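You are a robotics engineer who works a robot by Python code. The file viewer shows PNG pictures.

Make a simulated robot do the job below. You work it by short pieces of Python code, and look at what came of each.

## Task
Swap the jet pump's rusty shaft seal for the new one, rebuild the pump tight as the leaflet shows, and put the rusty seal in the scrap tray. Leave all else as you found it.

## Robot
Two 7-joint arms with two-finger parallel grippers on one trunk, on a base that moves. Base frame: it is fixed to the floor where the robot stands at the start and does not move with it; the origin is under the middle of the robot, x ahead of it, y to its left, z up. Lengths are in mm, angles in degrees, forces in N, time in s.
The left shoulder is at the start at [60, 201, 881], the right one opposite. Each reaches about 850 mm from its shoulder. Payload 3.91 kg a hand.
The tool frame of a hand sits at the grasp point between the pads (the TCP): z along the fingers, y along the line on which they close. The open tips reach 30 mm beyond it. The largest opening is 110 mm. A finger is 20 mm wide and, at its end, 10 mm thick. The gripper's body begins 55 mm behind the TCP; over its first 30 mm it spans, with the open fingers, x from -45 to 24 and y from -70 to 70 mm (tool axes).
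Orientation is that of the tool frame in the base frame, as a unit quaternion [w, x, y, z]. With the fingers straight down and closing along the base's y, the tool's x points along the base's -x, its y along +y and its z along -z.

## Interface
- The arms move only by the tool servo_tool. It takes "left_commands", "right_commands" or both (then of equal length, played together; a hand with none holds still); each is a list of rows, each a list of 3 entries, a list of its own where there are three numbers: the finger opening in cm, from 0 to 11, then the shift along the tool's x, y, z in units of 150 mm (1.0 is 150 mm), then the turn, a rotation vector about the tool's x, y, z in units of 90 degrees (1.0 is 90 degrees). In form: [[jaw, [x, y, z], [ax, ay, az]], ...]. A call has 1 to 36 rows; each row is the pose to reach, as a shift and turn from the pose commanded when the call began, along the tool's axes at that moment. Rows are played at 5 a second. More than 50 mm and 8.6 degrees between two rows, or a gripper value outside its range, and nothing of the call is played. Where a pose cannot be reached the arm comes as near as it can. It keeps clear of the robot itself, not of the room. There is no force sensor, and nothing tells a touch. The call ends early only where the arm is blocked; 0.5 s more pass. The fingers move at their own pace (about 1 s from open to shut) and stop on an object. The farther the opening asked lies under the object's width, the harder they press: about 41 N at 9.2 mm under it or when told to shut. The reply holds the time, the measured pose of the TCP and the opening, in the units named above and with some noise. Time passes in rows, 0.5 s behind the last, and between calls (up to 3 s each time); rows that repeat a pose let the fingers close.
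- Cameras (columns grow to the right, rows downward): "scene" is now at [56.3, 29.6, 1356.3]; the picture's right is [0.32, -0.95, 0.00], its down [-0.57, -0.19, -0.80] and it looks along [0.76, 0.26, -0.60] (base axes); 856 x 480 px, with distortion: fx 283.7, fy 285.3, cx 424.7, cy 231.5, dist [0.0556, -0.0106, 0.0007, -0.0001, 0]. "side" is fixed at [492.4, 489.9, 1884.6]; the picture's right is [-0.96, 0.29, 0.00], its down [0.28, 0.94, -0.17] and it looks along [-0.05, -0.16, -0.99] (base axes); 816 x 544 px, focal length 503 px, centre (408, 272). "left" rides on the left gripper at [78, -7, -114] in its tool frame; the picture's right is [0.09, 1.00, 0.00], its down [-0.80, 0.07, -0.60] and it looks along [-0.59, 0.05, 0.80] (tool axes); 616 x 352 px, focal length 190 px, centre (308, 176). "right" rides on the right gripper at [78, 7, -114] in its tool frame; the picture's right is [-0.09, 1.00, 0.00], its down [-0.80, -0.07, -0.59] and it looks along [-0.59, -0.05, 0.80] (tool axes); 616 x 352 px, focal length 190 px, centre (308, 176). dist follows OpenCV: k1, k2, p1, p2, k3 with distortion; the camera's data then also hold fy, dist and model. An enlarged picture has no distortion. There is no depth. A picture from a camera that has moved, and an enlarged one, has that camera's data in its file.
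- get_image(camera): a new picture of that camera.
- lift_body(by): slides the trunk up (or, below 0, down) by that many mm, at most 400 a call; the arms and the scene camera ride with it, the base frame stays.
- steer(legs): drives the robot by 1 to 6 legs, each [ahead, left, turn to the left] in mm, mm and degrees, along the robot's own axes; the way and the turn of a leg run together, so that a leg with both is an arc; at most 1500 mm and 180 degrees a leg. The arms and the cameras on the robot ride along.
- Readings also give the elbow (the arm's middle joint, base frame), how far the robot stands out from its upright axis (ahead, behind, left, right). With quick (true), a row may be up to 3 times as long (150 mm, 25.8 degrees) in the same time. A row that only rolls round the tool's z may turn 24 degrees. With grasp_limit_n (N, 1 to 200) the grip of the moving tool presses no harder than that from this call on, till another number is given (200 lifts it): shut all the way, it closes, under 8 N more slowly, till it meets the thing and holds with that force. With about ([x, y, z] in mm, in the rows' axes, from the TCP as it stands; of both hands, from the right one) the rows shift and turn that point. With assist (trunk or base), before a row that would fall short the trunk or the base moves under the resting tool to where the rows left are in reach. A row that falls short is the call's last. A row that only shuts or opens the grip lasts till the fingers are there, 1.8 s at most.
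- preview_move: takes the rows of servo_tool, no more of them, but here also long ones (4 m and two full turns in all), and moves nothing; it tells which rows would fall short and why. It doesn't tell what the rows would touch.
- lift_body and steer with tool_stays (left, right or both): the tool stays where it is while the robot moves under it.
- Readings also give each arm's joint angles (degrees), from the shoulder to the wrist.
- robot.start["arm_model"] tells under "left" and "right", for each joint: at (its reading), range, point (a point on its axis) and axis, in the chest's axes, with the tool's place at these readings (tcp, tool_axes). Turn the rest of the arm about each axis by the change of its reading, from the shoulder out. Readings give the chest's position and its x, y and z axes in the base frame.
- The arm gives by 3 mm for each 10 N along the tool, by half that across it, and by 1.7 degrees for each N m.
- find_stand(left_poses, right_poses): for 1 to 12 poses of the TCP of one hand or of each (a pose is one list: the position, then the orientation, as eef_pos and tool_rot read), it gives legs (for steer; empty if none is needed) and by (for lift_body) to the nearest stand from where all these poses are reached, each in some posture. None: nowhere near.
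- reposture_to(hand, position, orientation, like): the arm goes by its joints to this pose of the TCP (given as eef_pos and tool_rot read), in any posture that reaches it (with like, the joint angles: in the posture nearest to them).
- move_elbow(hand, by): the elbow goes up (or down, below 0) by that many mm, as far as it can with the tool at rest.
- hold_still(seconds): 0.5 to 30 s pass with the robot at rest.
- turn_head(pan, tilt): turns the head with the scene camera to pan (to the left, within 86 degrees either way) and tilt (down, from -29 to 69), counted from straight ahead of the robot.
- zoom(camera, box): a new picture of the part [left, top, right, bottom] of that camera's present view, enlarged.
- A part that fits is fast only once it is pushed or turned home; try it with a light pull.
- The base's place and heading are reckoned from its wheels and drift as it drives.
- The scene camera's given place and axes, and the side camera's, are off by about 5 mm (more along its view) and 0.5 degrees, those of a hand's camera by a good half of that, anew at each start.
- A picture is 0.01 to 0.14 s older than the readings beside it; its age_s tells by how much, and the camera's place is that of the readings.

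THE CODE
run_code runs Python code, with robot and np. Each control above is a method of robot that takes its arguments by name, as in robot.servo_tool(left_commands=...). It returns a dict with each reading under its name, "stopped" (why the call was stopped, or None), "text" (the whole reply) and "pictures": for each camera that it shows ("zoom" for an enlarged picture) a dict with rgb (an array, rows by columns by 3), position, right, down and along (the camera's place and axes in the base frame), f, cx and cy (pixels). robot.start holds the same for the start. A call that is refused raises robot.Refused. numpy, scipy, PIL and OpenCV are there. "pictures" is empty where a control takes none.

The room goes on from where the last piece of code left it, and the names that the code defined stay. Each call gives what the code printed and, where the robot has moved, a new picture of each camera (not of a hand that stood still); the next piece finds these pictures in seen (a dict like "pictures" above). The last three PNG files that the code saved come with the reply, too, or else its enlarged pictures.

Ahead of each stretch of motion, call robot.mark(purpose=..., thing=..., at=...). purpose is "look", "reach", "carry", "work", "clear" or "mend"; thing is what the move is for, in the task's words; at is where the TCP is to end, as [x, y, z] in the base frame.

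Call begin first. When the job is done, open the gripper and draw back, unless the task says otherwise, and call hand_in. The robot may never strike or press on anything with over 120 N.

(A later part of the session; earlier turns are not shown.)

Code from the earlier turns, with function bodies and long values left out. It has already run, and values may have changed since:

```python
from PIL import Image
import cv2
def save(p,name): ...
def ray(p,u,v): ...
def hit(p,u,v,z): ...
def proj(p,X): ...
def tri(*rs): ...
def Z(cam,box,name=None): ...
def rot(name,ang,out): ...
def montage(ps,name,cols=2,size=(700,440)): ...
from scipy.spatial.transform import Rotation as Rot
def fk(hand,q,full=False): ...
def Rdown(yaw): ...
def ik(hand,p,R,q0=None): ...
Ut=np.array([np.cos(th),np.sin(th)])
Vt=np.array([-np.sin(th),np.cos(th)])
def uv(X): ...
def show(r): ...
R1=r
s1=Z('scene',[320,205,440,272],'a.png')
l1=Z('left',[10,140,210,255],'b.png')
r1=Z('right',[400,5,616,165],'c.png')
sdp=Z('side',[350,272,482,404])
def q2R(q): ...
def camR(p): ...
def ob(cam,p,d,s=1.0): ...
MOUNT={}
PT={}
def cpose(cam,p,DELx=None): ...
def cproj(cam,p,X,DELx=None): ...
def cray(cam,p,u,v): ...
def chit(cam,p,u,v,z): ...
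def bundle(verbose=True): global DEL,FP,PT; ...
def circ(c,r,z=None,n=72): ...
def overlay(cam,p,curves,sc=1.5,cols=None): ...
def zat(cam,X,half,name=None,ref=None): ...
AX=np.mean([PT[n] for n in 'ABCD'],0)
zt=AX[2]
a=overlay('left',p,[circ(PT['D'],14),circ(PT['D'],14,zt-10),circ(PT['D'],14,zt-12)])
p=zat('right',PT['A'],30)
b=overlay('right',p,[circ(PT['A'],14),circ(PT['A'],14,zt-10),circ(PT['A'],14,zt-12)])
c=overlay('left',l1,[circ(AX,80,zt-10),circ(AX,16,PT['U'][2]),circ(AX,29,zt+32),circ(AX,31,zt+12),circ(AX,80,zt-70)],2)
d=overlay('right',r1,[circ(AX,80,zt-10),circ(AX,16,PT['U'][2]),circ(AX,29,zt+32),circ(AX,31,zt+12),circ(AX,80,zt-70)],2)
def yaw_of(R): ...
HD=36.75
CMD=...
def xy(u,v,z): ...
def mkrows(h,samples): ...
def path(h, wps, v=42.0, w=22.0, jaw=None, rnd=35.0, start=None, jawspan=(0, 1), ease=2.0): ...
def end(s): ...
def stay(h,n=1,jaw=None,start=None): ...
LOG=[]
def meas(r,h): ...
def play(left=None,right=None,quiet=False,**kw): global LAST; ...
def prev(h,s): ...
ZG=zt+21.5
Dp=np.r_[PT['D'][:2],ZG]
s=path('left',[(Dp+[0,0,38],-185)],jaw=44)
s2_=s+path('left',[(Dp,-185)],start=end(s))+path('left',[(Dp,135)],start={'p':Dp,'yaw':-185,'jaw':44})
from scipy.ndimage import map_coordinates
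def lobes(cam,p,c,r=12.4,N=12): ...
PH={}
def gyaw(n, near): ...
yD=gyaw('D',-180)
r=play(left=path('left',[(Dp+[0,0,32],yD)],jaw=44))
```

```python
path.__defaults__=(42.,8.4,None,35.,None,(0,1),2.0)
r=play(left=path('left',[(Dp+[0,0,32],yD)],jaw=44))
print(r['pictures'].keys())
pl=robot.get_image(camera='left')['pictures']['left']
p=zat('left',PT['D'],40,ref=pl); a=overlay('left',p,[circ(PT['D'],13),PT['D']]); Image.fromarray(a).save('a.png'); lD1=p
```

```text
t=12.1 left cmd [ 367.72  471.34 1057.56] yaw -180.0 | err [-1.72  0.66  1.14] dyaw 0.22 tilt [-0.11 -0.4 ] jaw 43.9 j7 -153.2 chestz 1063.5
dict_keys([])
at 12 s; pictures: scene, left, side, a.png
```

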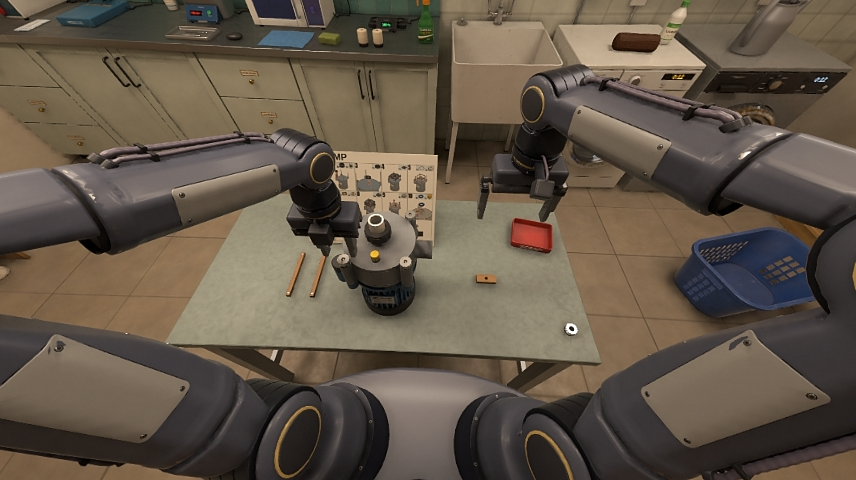

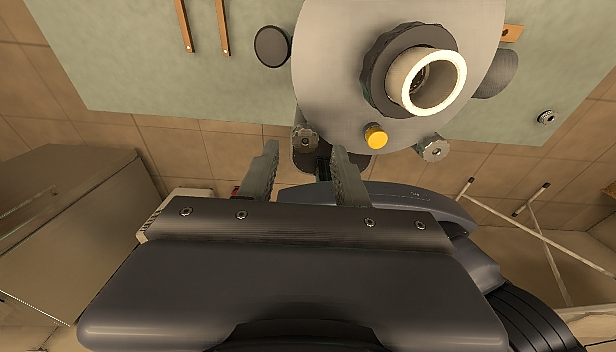

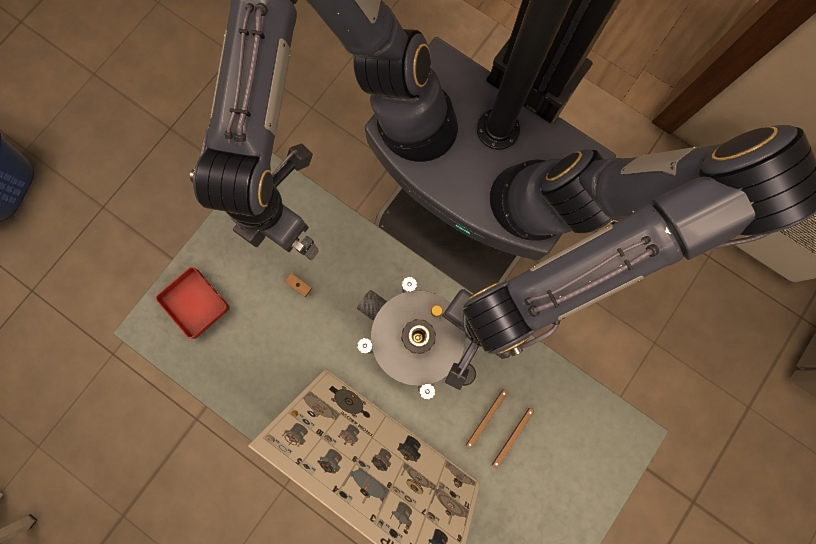

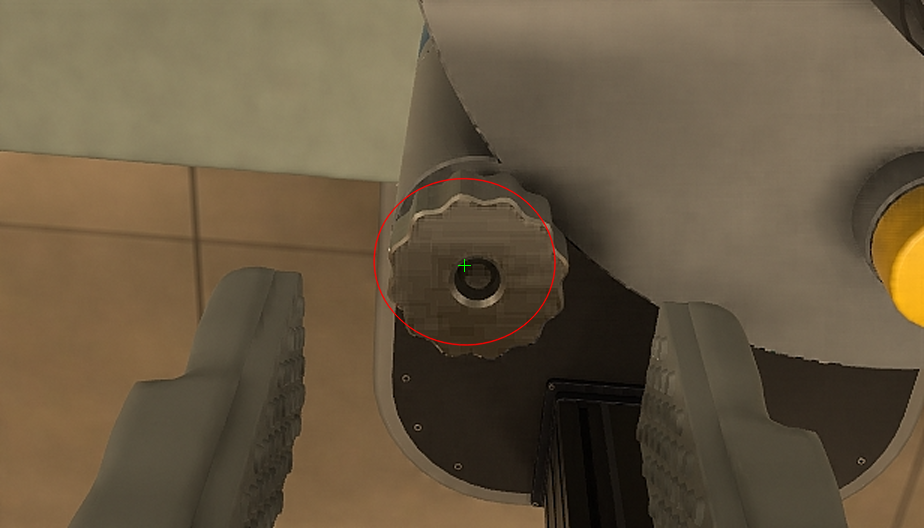

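```python
def mount(r,h,p):
    Rt=q2R(r[h+'_tool_rot']); return Rt.T@(p['position']-np.array(r[h+'_eef_pos'])), np.degrees(Rot.from_matrix(MOUNT[h][1].T@Rt.T@camR(p)).as_rotvec())
print(mount(r,'left',seen['left']),mount(r,'left',pl),pl['position'],seen['left']['position'],r['left_eef_pos'],r['left_tool_rot'])
lD2=Z('left',[350,35,470,175],None); lD3=Z('left',[490,85,580,140]); lD4=Z('left',[165,25,255,75]); lD5=Z('left',[480,15,550,55])
montage([lD2,lD3,lD4,lD5],'a.png')
sc=Z('scene',[300,215,400,275],'b.png')
```

```text
(array([  78.77,   -5.05, -113.37]), array([ 0.12,  0.18, -0.1 ])) (array([  78.77,   -5.05, -113.37]), array([ 0.12,  0.18, -0.1 ])) [ 426.1  524.2 1171.6] [ 426.1  524.2 1171.6] [366.0, 472.0, 1058.7] [0.003, 0.948, 0.317, -0.002]
a.png tile 616 352
at 12 s; pictures: a.png, b.png
```

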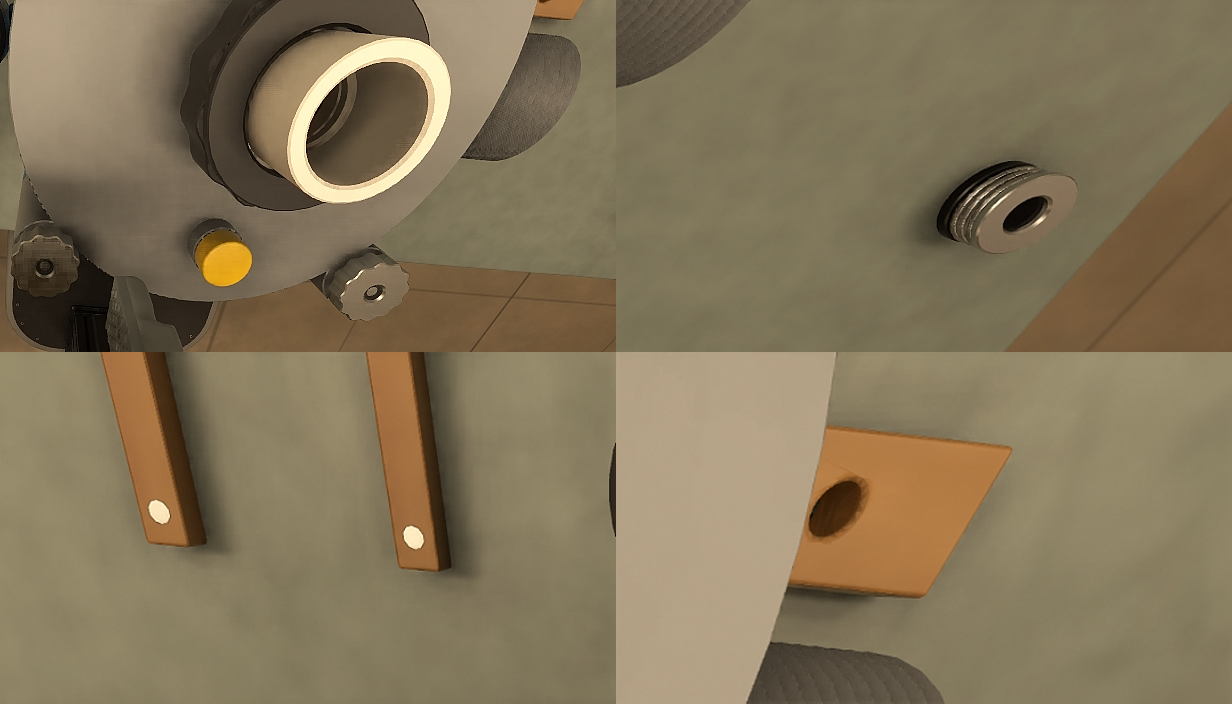

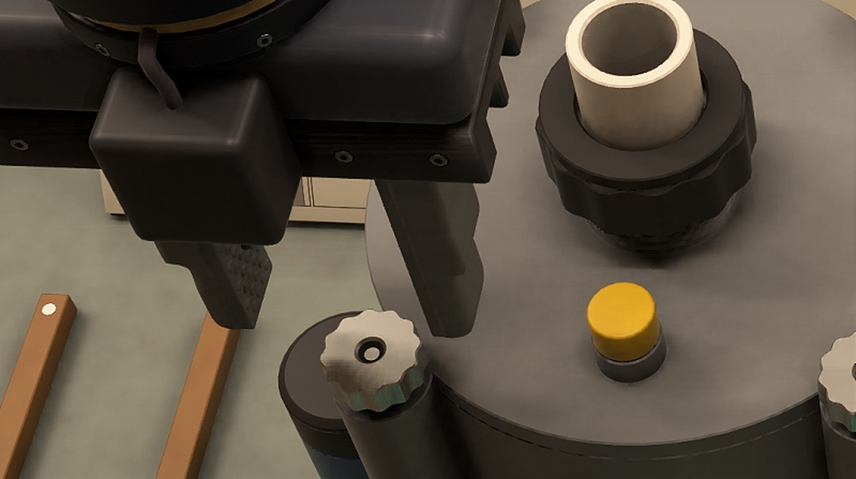

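```python
def nomR(h):
    s=1 if h=='left' else -1
    Rs=[q2R(rr[h+'_tool_rot']).T@camR(pp) for rr,pp in ((robot.start,robot.start['pictures'][h]),(R1,l1 if h=='left' else r1))]
    return Rs
Rs=nomR('left')+[q2R(r['left_tool_rot']).T@camR(pl)]
Mx=np.diag([1,-1,1.]); Mc=np.diag([-1,1,1.])
Rs+=[Mx@x@Mc for x in nomR('right')]
RmL=Rot.from_matrix(np.array(Rs)).mean().as_matrix()
with np.printoptions(precision=4): print(RmL)
MOUNT['left']=(np.array([78.,-7,-114]),RmL); MOUNT['right']=(np.array([78.,7,-114]),Mx@RmL@Mc)
ob('left',lD1,{'D':((477+.5)/1.5-.5,(282+.5)/1.5-.5)})
ob('left',lD2,{'A':(374,292.5),'P':(227,263),'U':(366.5,121)},1.5)
ob('left',lD3,{'S':(1026-616,213)},1.5); ob('left',lD4,{'n3':(159,511.5-352),'n1':(413.5,537.5-352)},1.5); ob('left',lD5,{'K':(839-616,509-352)},2)
bundle()
def tcam(h,p=None):
    p=p or robot.get_image(camera=h)['pictures'][h]
    Rt=camR(p)@MOUNT[h][1].T; y=yaw_of(Rt)-HD; y+=360*np.round((CMD[h]['yaw']-y)/360)
    return p['position']-Rt@MOUNT[h][0],y,np.degrees(Rt[:2,2]),Rt
print(tcam('left',pl)[:3],CMD['left']); print(tcam('left',l1)[:3]); print(tcam('right',r1)[:3],CMD['right'])
```

```text
[[ 0.0888 -0.8008 -0.5923]
 [ 0.996   0.0712  0.0531]
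 [-0.0003 -0.5947  0.804 ]]
chi2 30.750395254946962 82 finger [ 9.07 55.04 29.37]
side [ 4.07 -6.82 11.42 -0.31  0.15  0.39]
scene [ 5.99  1.56 -2.34 -0.74  0.49 -0.38]
left [ 2.33 -0.65  0.77  0.52 -0.01 -0.01]
right [-1.65 -0.08  1.41 -0.17  0.35 -0.04]
A [ 446.02  365.65 1004.53] +- [0.45 0.44 0.92] uv [ 576.44   18.57 1004.53]
B [ 550.27  444.98 1004.52] +- [0.54 0.59 0.92] uv [ 707.44   18.04 1004.52]
C [ 470.73  549.09 1004.52] +- [0.49 0.54 0.93] uv [ 707.72  149.06 1004.52]
D [ 366.73  469.99 1004.57] +- [0.35 0.31 0.92] uv [ 577.06  149.62 1004.57]
K [678.13 255.02 732.94] +- [1.04 0.94 1.73] uv [ 693.24 -210.5   732.94]
P [ 414.98  424.47 1012.29] +- [0.43 0.4  0.94] uv [ 587.62   84.13 1012.29]
S [696.41  -3.42 735.05] +- [1.28 1.64 2.01] uv [ 550.42 -426.66  735.05]
U [ 458.57  457.55 1057.85] +- [0.42 0.41 0.95] uv [ 642.34   83.84 1057.85]
n1 [304.87 624.51 730.64] +- [0.37 0.45 1.67] uv [622.05 309.86 730.64]
n2 [411.24 705.44 730.64] +- [0.61 0.7  1.67] uv [755.7  309.31 730.64]
n3 [262.64 680.11 730.64] +- [0.42 0.56 1.67] uv [622.39 379.68 730.64]
n4 [369.14 760.84 730.64] +- [0.62 0.79 1.67] uv [756.03 378.9  730.64]
finger res [-0.05 -0.42 -0.82  0.84  0.26 -0.13  0.09 -0.51  0.33 -0.27  0.1  -0.67 -0.16  0.67 -0.5   0.17]
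(array([ 368.03,  470.89, 1057.95]), np.float64(-179.68527061805796), array([-0.02, -0.36])) {'p': array([ 367.72,  471.34, 1057.56]), 'yaw': np.float64(-179.99440396486682), 'jaw': np.float64(44.0)}
(array([ 169.29,  587.7 , 1088.93]), np.float64(-0.23370355814191868), array([-0.02, -0.17]))
(array([ 617.39,  238.11, 1122.15]), np.float64(-0.003682772500845033), array([-0.  , -0.07])) {'p': array([ 617.5,  236.4, 1122.9]), 'yaw': np.float64(-0.025097403137372964), 'jaw': 110.0}
at 12 s; pictures: none, as the robot has not moved
```

```python
OFF={h:tcam(h)[0]-CMD[h]['p'] for h in CMD}
def st(h,upd=False,p=None):
    P,y,t,Rt=tcam(h,p); e=P-CMD[h]['p']
    if upd: OFF[h]=e
    print(f"   cam-tcp {h} {P} off {e} (ref {OFF[h]}) dyaw {y-CMD[h]['yaw']:.2f} tilt {t}"); return P,y,t,Rt
ZG=1004.55+21.5
Dp=np.r_[PT['D'][:2],ZG]+[0,0.2,0]
s=path('left',[(Dp-OFF['left'],yD)],v=14,jaw=38)
r=play(left=s); st('left',True)
lD6=Z('left',[250,115,366,195]); 
r=play(left=stay('left',1,jaw=14)); st('left')
lD7=Z('left',[250,115,366,195])
sc=Z('scene',[315,235,375,275])
montage([overlay('left',lD6,[circ(PT['D'],13),PT['D']],1.3),overlay('left',lD7,[circ(PT['D'],13),PT['D']],1.3),sc],'a.png')
```

```text
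t=13.5 left cmd [ 366.42  470.64 1025.66] yaw -180.0 | err [-1.22  0.26  0.34] dyaw 0.22 tilt [ 0.22 -0.29] jaw 42.0 j7 -152.1 chestz 1063.5
   cam-tcp left [ 365.25  470.38 1027.17] off [-1.17 -0.26  1.52] (ref [-1.17 -0.26  1.52]) dyaw 0.10 tilt [ 0.24 -0.12]
t=14.1 left cmd [ 366.42  470.64 1025.66] yaw -180.0 | err [-1.22  0.06  0.24] dyaw 0.22 tilt [ 0.22 -0.29] jaw 25.7 j7 -152.0 chestz 1063.6
   cam-tcp left [ 365.29  470.16 1027.06] off [-1.13 -0.48  1.4 ] (ref [-1.17 -0.26  1.52]) dyaw 0.13 tilt [ 0.19 -0.16]
a.png tile 856 479
at 14 s; pictures: scene, left, side, a.png
```

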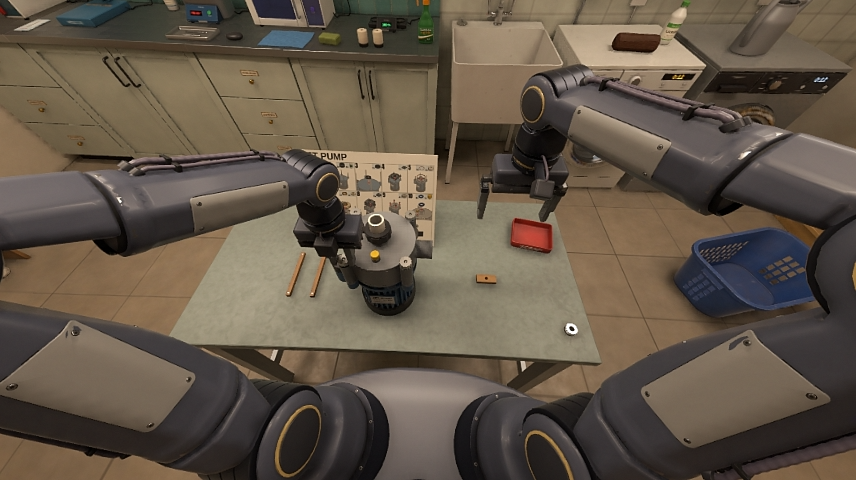

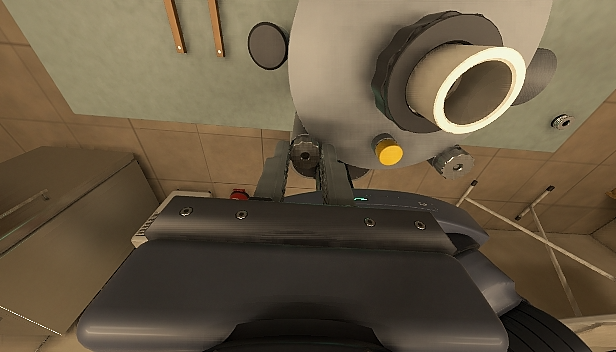

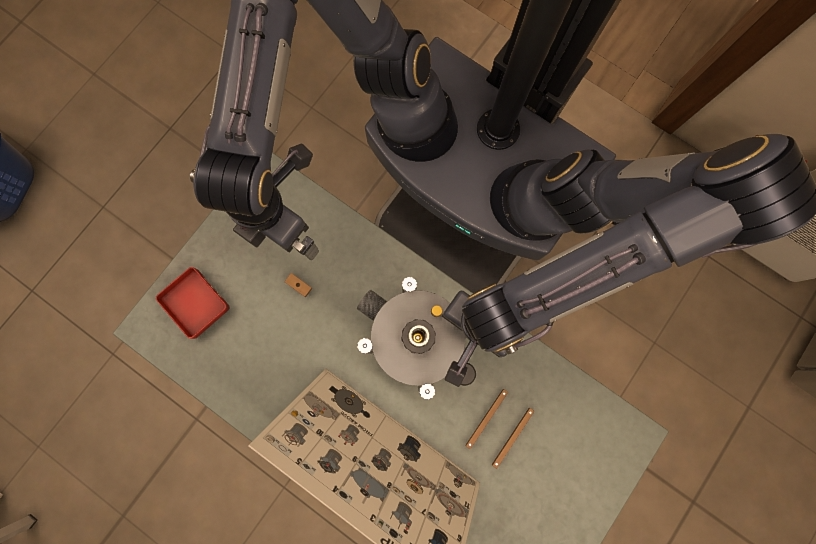

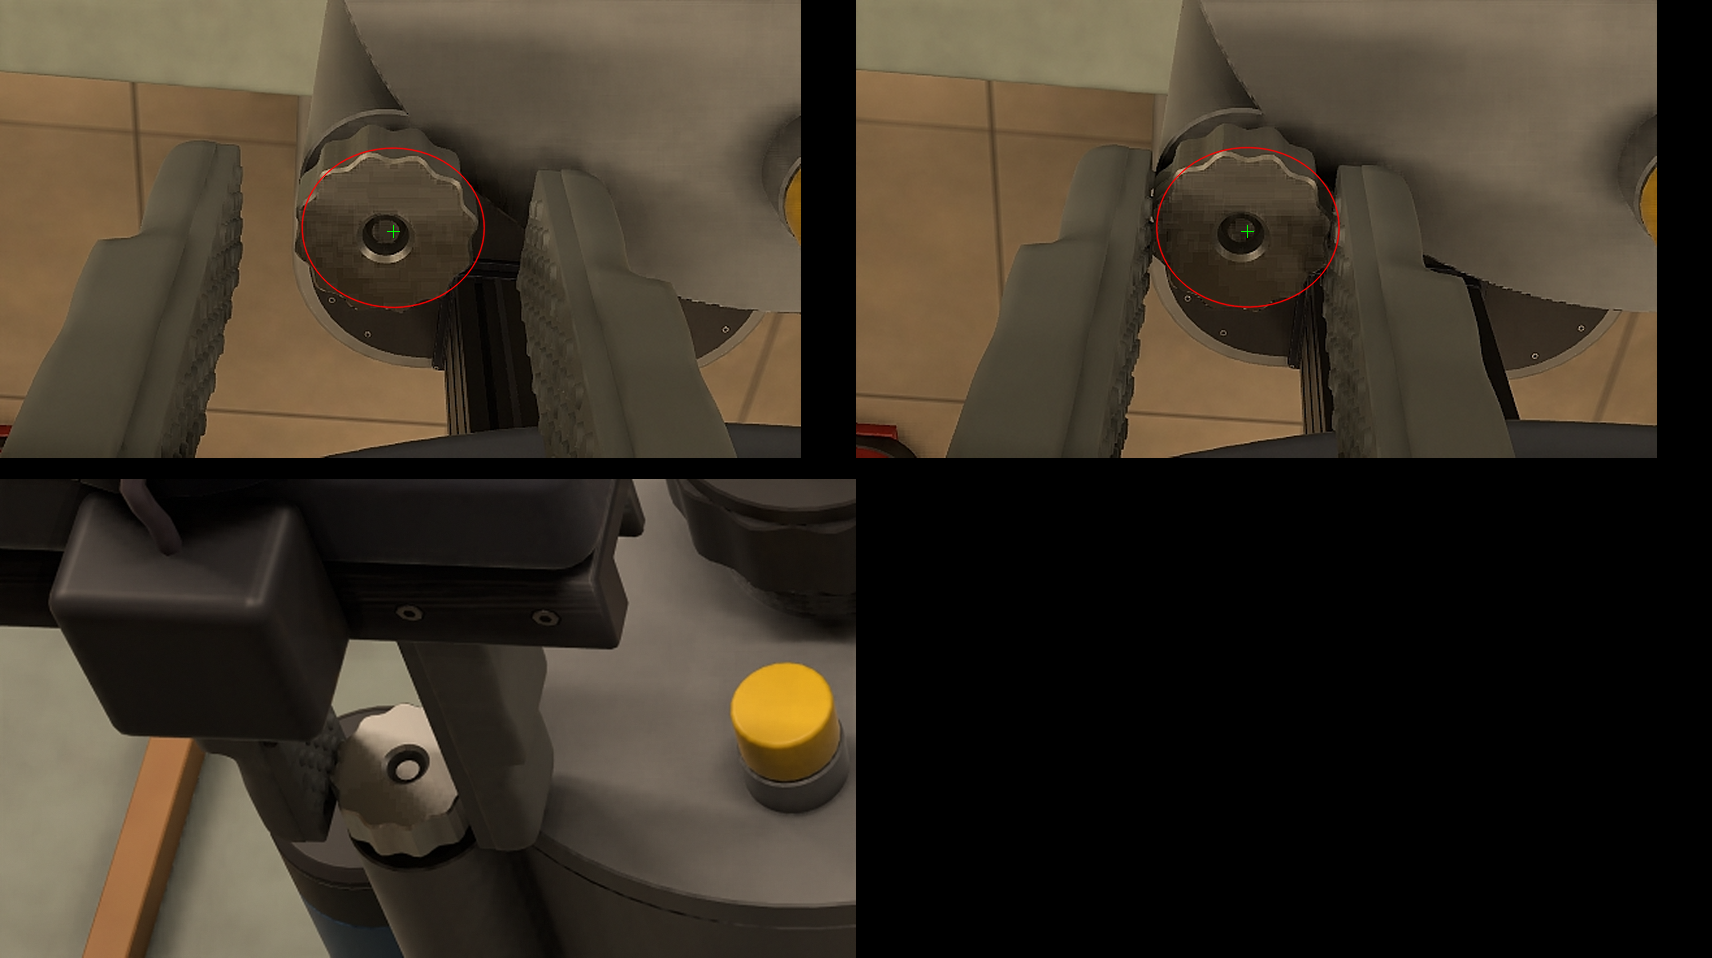

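```python
def tpt(h,p,u,v,z):  # pixel -> tool-frame point on the plane tool z
    t,Rm=MOUNT[h]; pp={k:x for k,x in p.items() if k!='rgb'}; pp.update(position=t,right=Rm[:,0],down=Rm[:,1],along=Rm[:,2]); return chit(h,pp,u,v,z)
def toolpic(h,p):
    t,Rm=MOUNT[h]; pp=dict(p); pp.update(position=t,right=Rm[:,0],down=Rm[:,1],along=Rm[:,2]); return pp
print(tpt('left',lD7,385/1.3,238/1.3,21.5),tpt('left',lD1,477/1.5,282/1.5,53.4))
def turn(h,yaw,w=22.,start=None,dz=0):
    c=start or CMD[h]; return path(h,[(c['p']+[0,0,dz],yaw)],w=w,start=c)
robot.mark(purpose='work',thing='near left thumb nut',at=list(Dp))
try:
    r=play(left=turn('left',135,dz=1.2))
except robot.Refused as e:
    print(e); r=play(left=turn('left',135))
st('left')
lD8=Z('left',[250,115,366,195]); sc=Z('scene',[315,235,375,275])
montage([overlay('left',toolpic('left',lD8),[circ([0,0,21.5],13),np.array([0,0,21.5])],1.3),sc],'a.png')
```

```text
[ 0.31  0.07 21.5 ] [-1.85 -0.15 53.4 ]
t=17.8 left cmd [ 366.42  470.64 1026.86] yaw 135.0 | err [ 0.28 -0.04 -0.06] dyaw -0.01 tilt [-0.46  0.03] jaw 25.7 j7 159.2 chestz 1063.5
   cam-tcp left [ 366.16  471.5  1027.44] off [-0.26  0.86  0.58] (ref [-1.17 -0.26  1.52]) dyaw 0.03 tilt [-0.32 -0.06]
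a.png tile 856 479
at 18 s; pictures: scene, left, side, a.png
```

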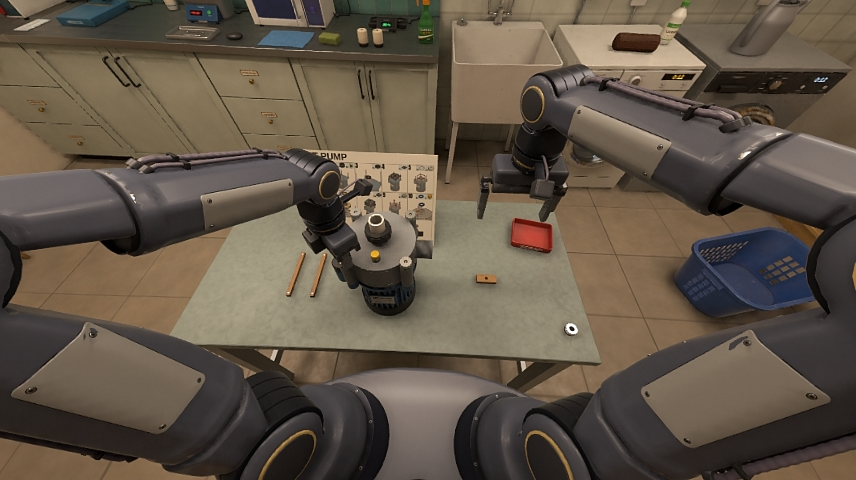

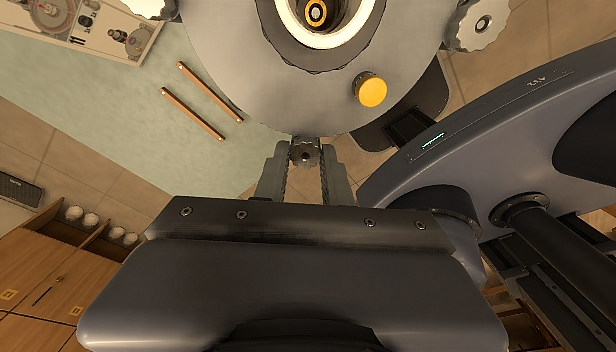

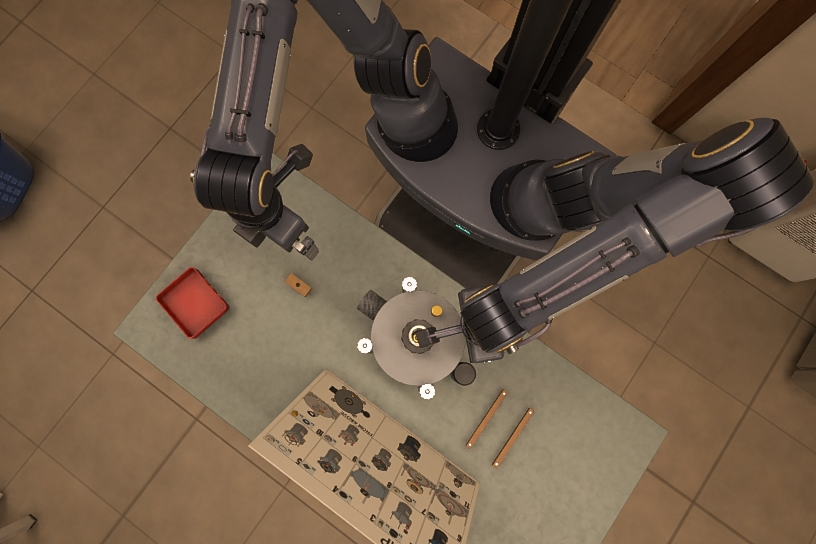

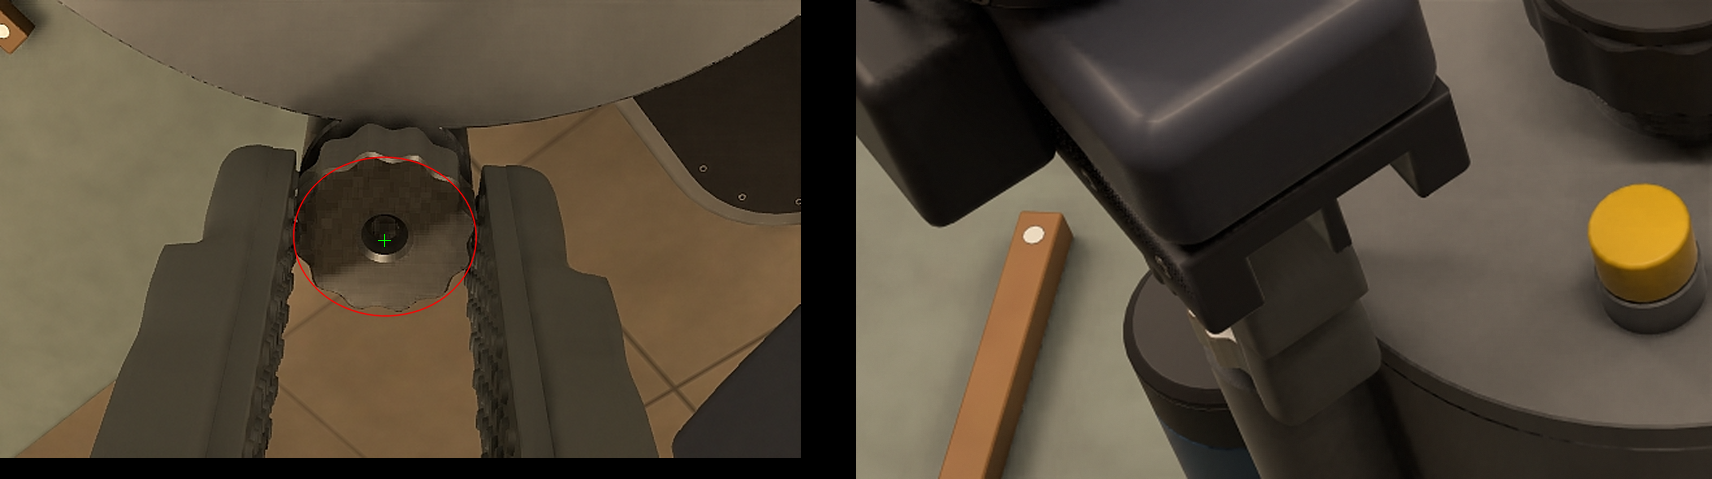

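```python
def flow(a,b,box):
    x0,y0,x1,y1=box; A=cv2.cvtColor(a['rgb'],cv2.COLOR_RGB2GRAY).astype(np.float32); B=cv2.cvtColor(b['rgb'],cv2.COLOR_RGB2GRAY).astype(np.float32)
    res=cv2.matchTemplate(B,A[y0:y1,x0:x1],cv2.TM_CCOEFF_NORMED); _,m,_,(x,y)=cv2.minMaxLoc(res)
    def sub(l,c,r_): return 0.5*(l-r_)/(l-2*c+r_)
    try: dx=sub(res[y,x-1],m,res[y,x+1]); dy=sub(res[y-1,x],m,res[y+1,x])
    except: dx=dy=0
    return np.array([x+dx-x0,y+dy-y0]),round(m,2)
b0=Z('left',[270,60,410,140]); sb=Z('scene',[290,205,390,275])
r=play(left=path('left',[(CMD['left']['p']+[0,0,4],135)],v=4)); st('left')
b1=Z('left',[270,60,410,140]); sa=Z('scene',[290,205,390,275])
print('plug flow',flow(b0,b1,(370,50,520,210)),'expected if free',cproj('left',{**b0,'position':b0['position']+[0,0,4]},PT['P'])-cproj('left',b0,PT['P']))
lD9=Z('left',[250,115,366,195])
montage([b0,b1,lD8,lD9],'a.png')
```

```text
t=18.5 left cmd [ 366.42  470.64 1030.86] yaw 135.0 | err [ 0.28 -0.04 -4.06] dyaw 0.34 tilt [-0.46 -0.08] jaw 25.7 j7 159.5 chestz 1063.3
   cam-tcp left [ 364.5   470.78 1027.31] off [-1.93  0.14 -3.55] (ref [-1.17 -0.26  1.52]) dyaw 0.27 tilt [-0.45 -0.11]
plug flow (array([1.64, 1.83], dtype=float32), 0.99) expected if free [-7.77 -6.33]
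a.png tile 616 352
at 19 s; pictures: scene, side, a.png
```

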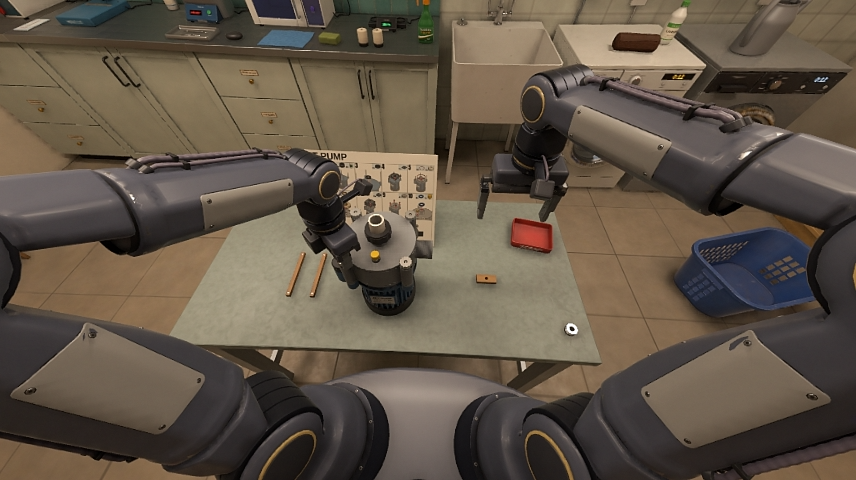

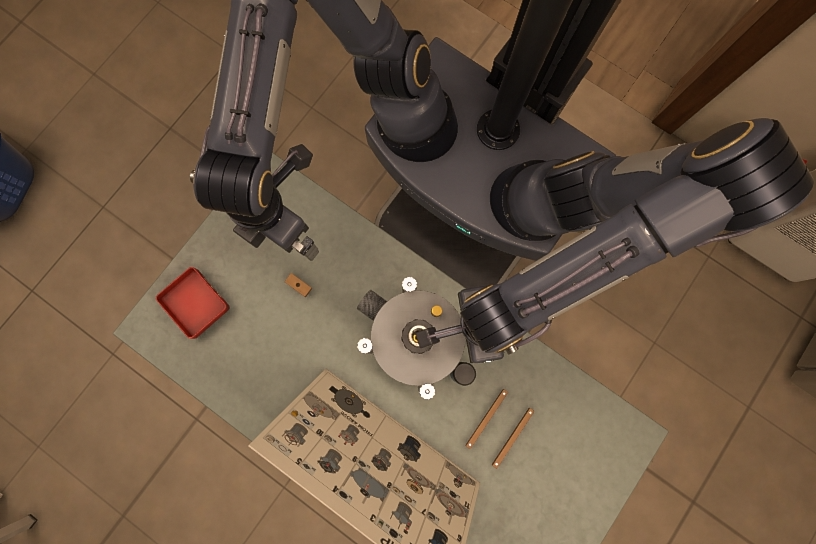

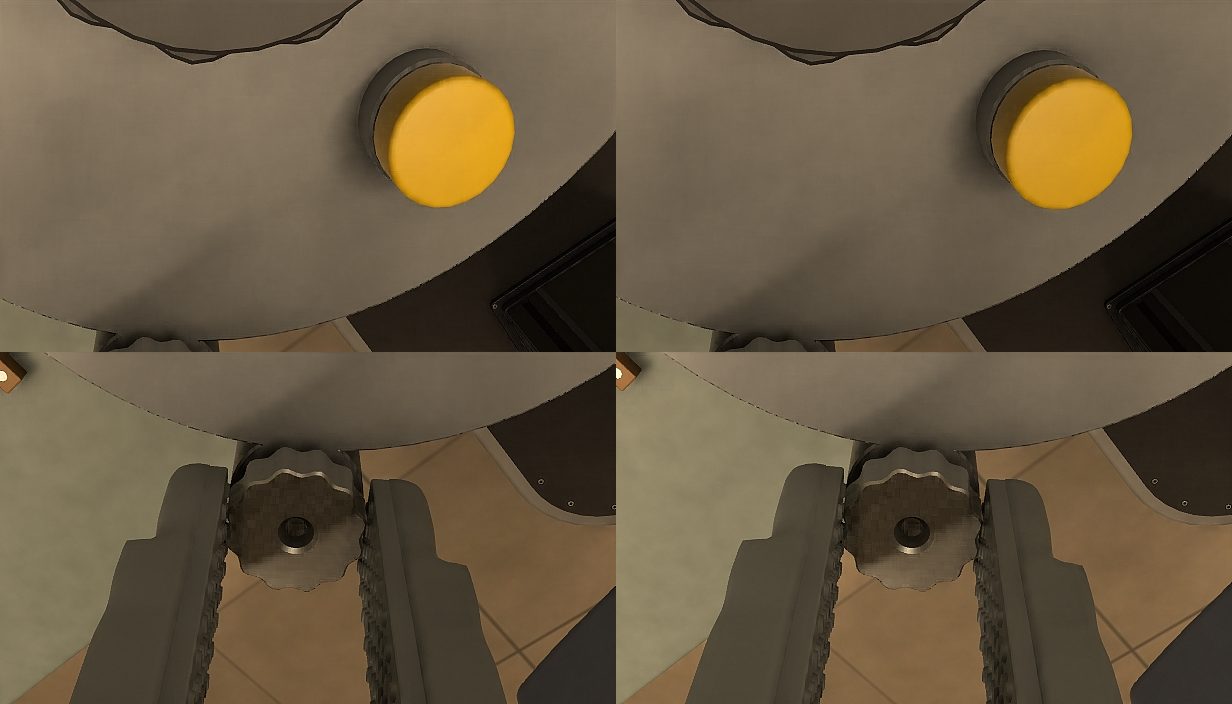

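```python
def regrip(h,P,yaw,op=37,cl=14):
    c=CMD[h]
    s=[(np.array(P),c['yaw'],c['jaw'])] if np.linalg.norm(c['p']-P)>1.5 else []
    s+=[(np.array(P),c['yaw'],op)]
    s+=turn(h,yaw,w=23.5,start=end(s)); s+=stay(h,1,jaw=cl,start=end(s)); return s
PD=np.array([366.42,470.64,1025.66])
s=regrip('left',PD+[0,0,1.1],-187)
r=play(left=s)
lD10=Z('left',[250,115,366,195])
r=play(left=turn('left',143,dz=4.5))
lD11=Z('left',[250,115,366,195])
montage([lD10,lD11],'a.png')
```

```text
t=23.6 left cmd [ 366.42  470.64 1026.76] yaw -187.0 | err [ 0.28  0.66 -0.36] dyaw 0.05 tilt [-0.36  0.02] jaw 25.5 j7 -158.1 chestz 1063.5
t=27.4 left cmd [ 366.42  470.64 1031.26] yaw 143.0 | err [-0.42  0.56 -3.46] dyaw 0.48 tilt [-0.    0.23] jaw 25.5 j7 168.3 chestz 1062.9
a.png tile 616 352
at 27 s; pictures: scene, left, side, a.png
```

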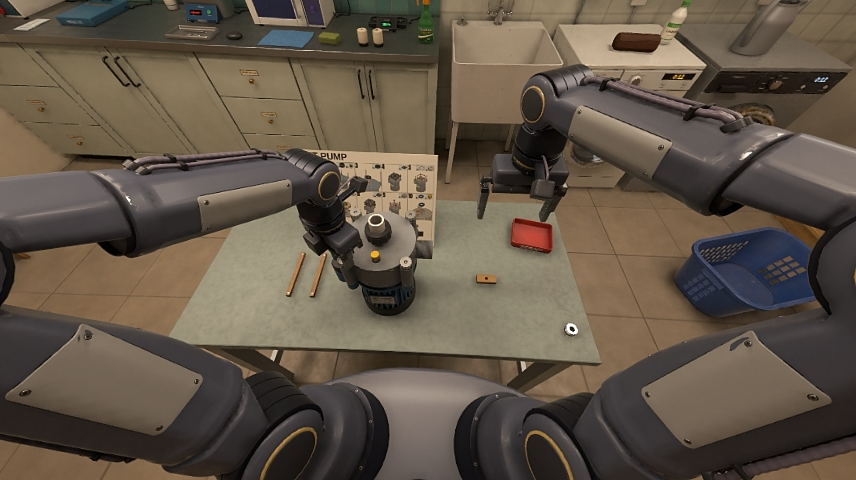

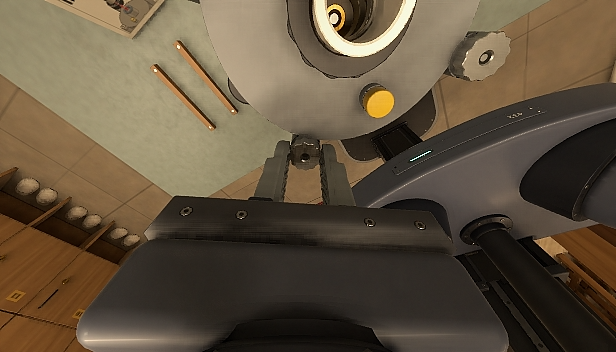

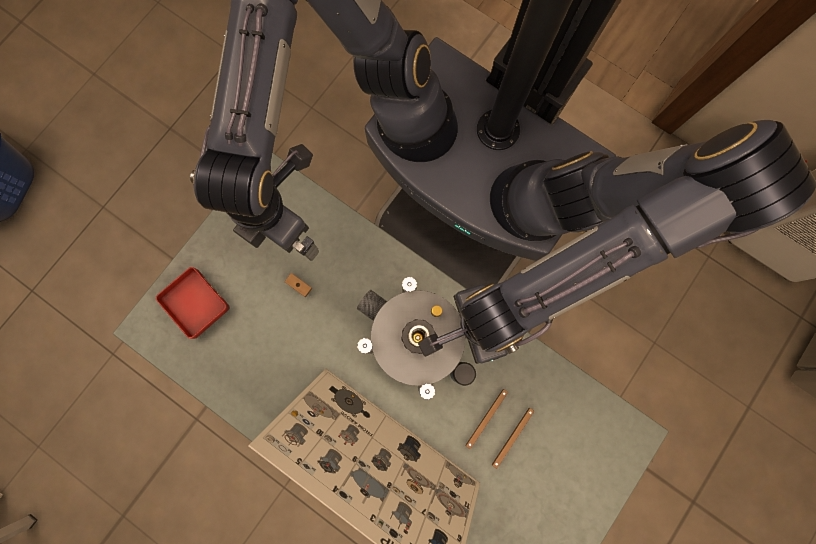

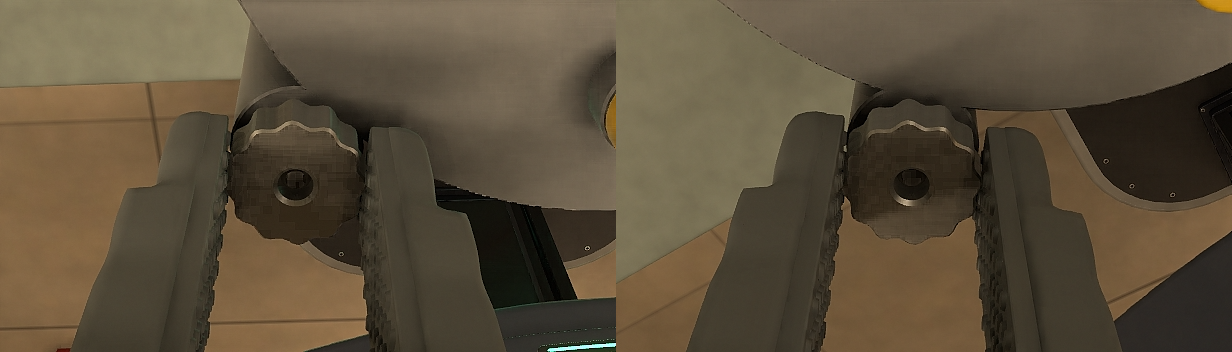

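```python
r=play(left=regrip('left',PD+[0,0,2.2],-187)); z0=r['left_eef_pos'][2]
r=play(left=turn('left',143,dz=4.5)); print('rise',r['left_eef_pos'][2]-z0)
lD12=Z('left',[250,115,366,195],'a.png')
```

```text
t=32.3 left cmd [ 366.42  470.64 1027.86] yaw -187.0 | err [-1.22 -0.34  1.14] dyaw -0.20 tilt [-0.27 -0.31] jaw 24.2 j7 -159.2 chestz 1064.2
t=36.2 left cmd [ 366.42  470.64 1032.36] yaw 143.0 | err [-2.42 -0.44 -1.36] dyaw 0.25 tilt [0.11 0.11] jaw 24.2 j7 168.0 chestz 1063.4
rise 2.0
at 36 s; pictures: scene, side, a.png
```

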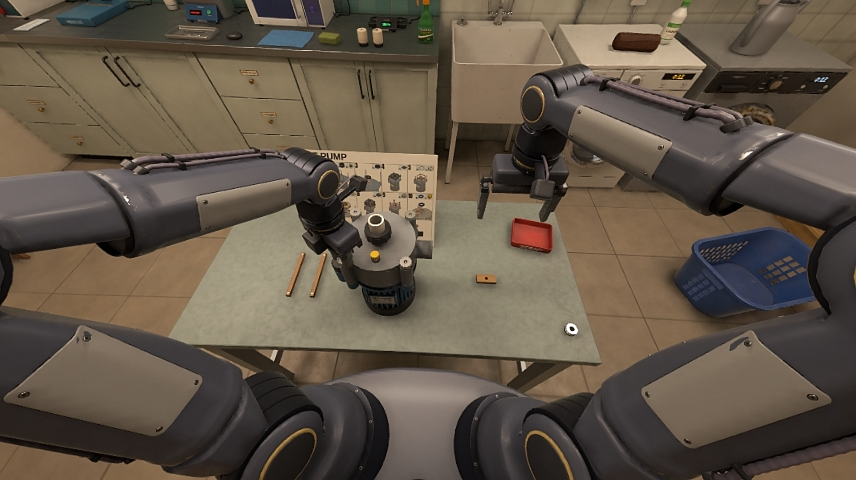

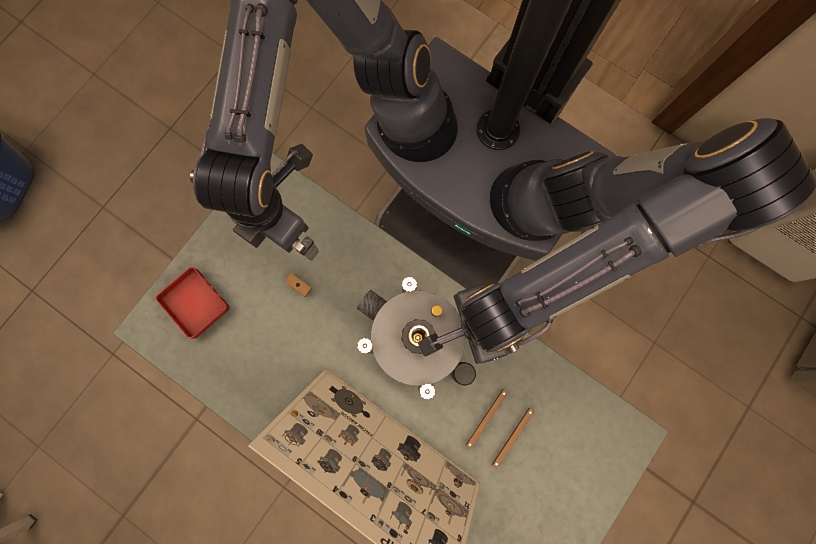

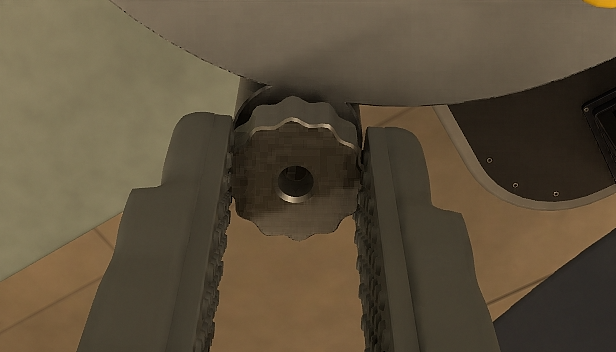

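```python
z0=r['left_eef_pos'][2]
r=play(left=path('left',[(CMD['left']['p']+[0,0,3],143)],v=8)); print('rise',r['left_eef_pos'][2]-z0)
lD13=Z('left',[250,115,366,195],'a.png')
```

```text
t=36.5 left cmd [ 366.42  470.64 1035.36] yaw 143.0 | err [-2.42 -0.44 -4.36] dyaw 0.36 tilt [0. 0.] jaw 24.2 j7 168.1 chestz 1063.3
rise 0.0
at 37 s; pictures: scene, side, a.png
```

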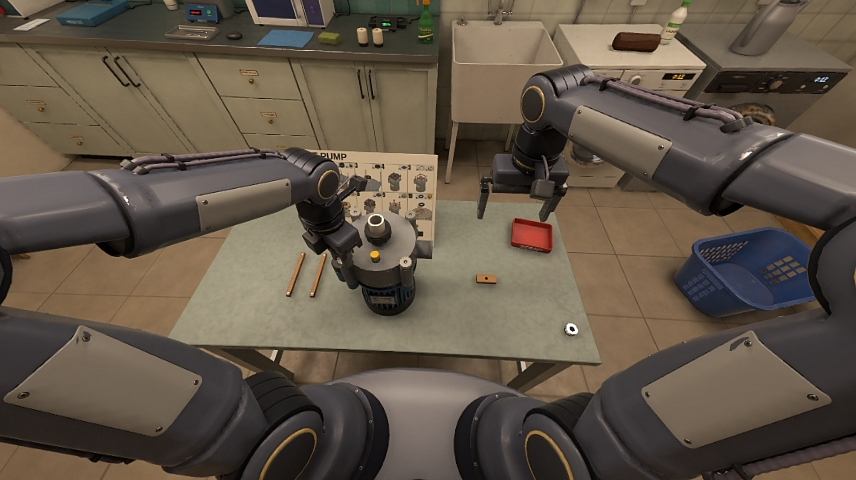

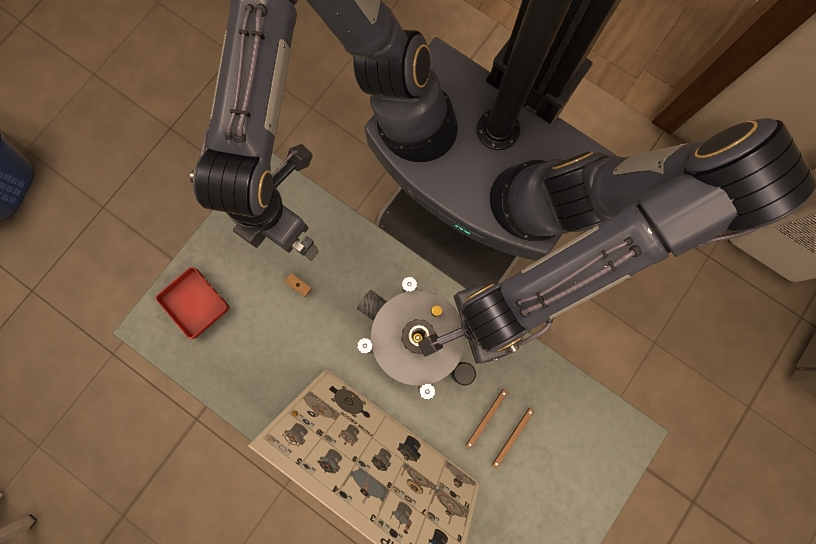

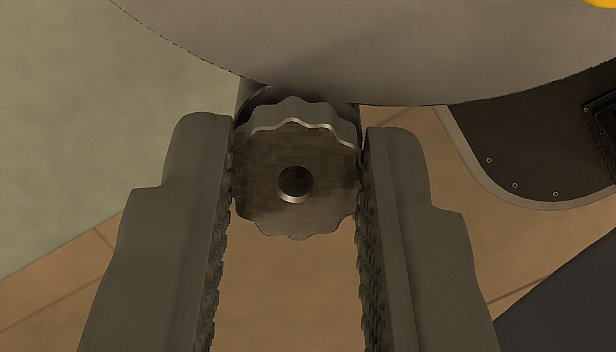

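```python
def stroke(h,P,y0,y1,pull=6.0,first=False):
    r=LAST if first else play(**{h:regrip(h,P,y0)},quiet=True)
    z0=r[h+'_eef_pos'][2]; j=r[h+'_gripper_width']
    r=play(**{h:turn(h,y1,w=23.5,dz=pull)},quiet=True); rise=r[h+'_eef_pos'][2]-z0
    print(f"stroke {h} t={r['clock']} jaw {j}->{r[h+'_gripper_width']} rise {rise:.1f} z {r[h+'_eef_pos'][2]} err {np.array(r[h+'_eef_pos'])-CMD[h]['p']} j7 {r[h+'_joint angles'][6]}")
    return rise
rise=stroke('left',PD+[0,0,3.4],-187,143)
lD14=Z('left',[250,115,366,195],'a.png')
```

```text
stroke left t=45.0 jaw 25.4->25.8 rise 4.7 z 1035.0 err [-0.52  0.56 -0.06] j7 168.1
at 45 s; pictures: scene, left, side, a.png
```

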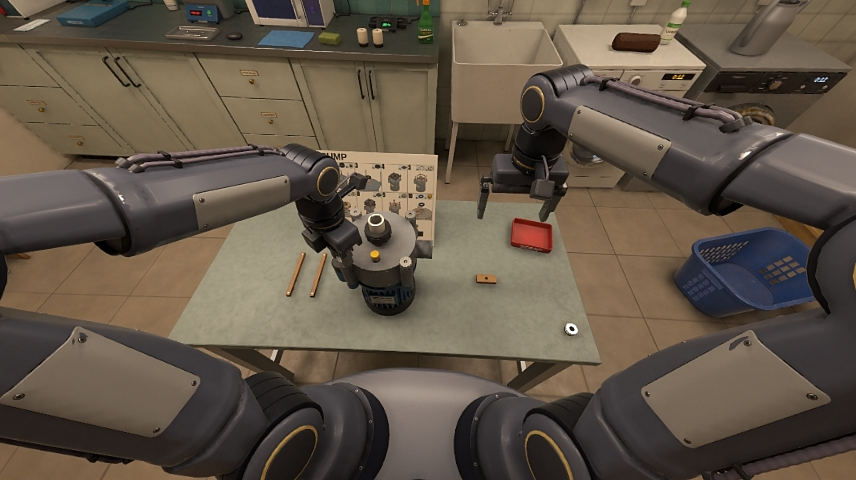

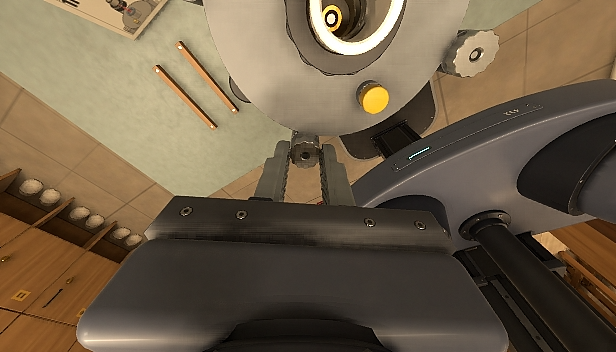

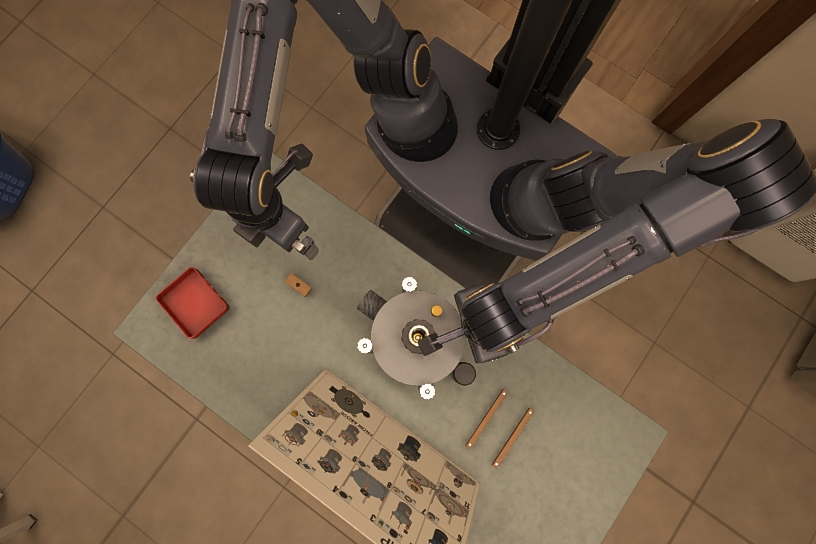

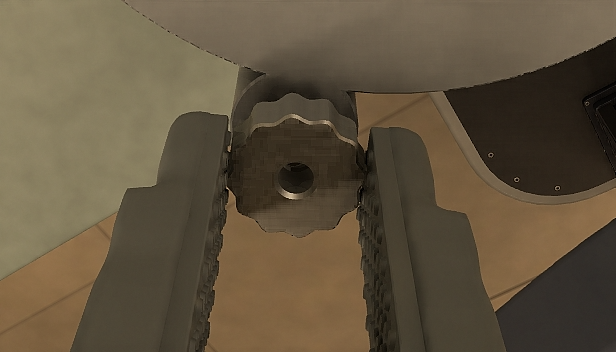

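```python
SPOT={'D':xy(548,290,754),'C':xy(548,365,754)}
def via(h,pts,yaw,start=None,**kw):
    # spread the yaw evenly over the path length
    c=start or CMD[h]; P=np.array([c['p']]+[np.array(p,float) for p in pts]); L=np.r_[0,np.cumsum(np.linalg.norm(np.diff(P,axis=0),axis=1))]
    return path(h,[(P[i],c['yaw']+(yaw-c['yaw'])*L[i]/L[-1]) for i in range(1,len(P))],start=c,**kw)
c=CMD['left']['p']; T=SPOT['D']
robot.mark(purpose='carry',thing='near left thumb nut',at=list(T))
s=via('left',[c+[0,0,30],np.r_[T[:2],1040],T+[0,0,12]],0,rnd=70); print(len(s))
r=play(left=s)
lT=Z('left',[250,115,366,195]); lT2=Z('left',[150,0,466,180]); sc=Z('scene',[270,270,350,330])
montage([lT,lT2,sc],'a.png')
```

```text
19
t=49.2 left cmd [258.22 563.67 766.  ] yaw 0.0 | err [-0.62 -1.17  0.4 ] dyaw -0.03 tilt [-0.22 -0.07] jaw 25.8 j7 8.7 chestz 1064.1
a.png tile 856 479
at 49 s; pictures: scene, left, side, a.png
```

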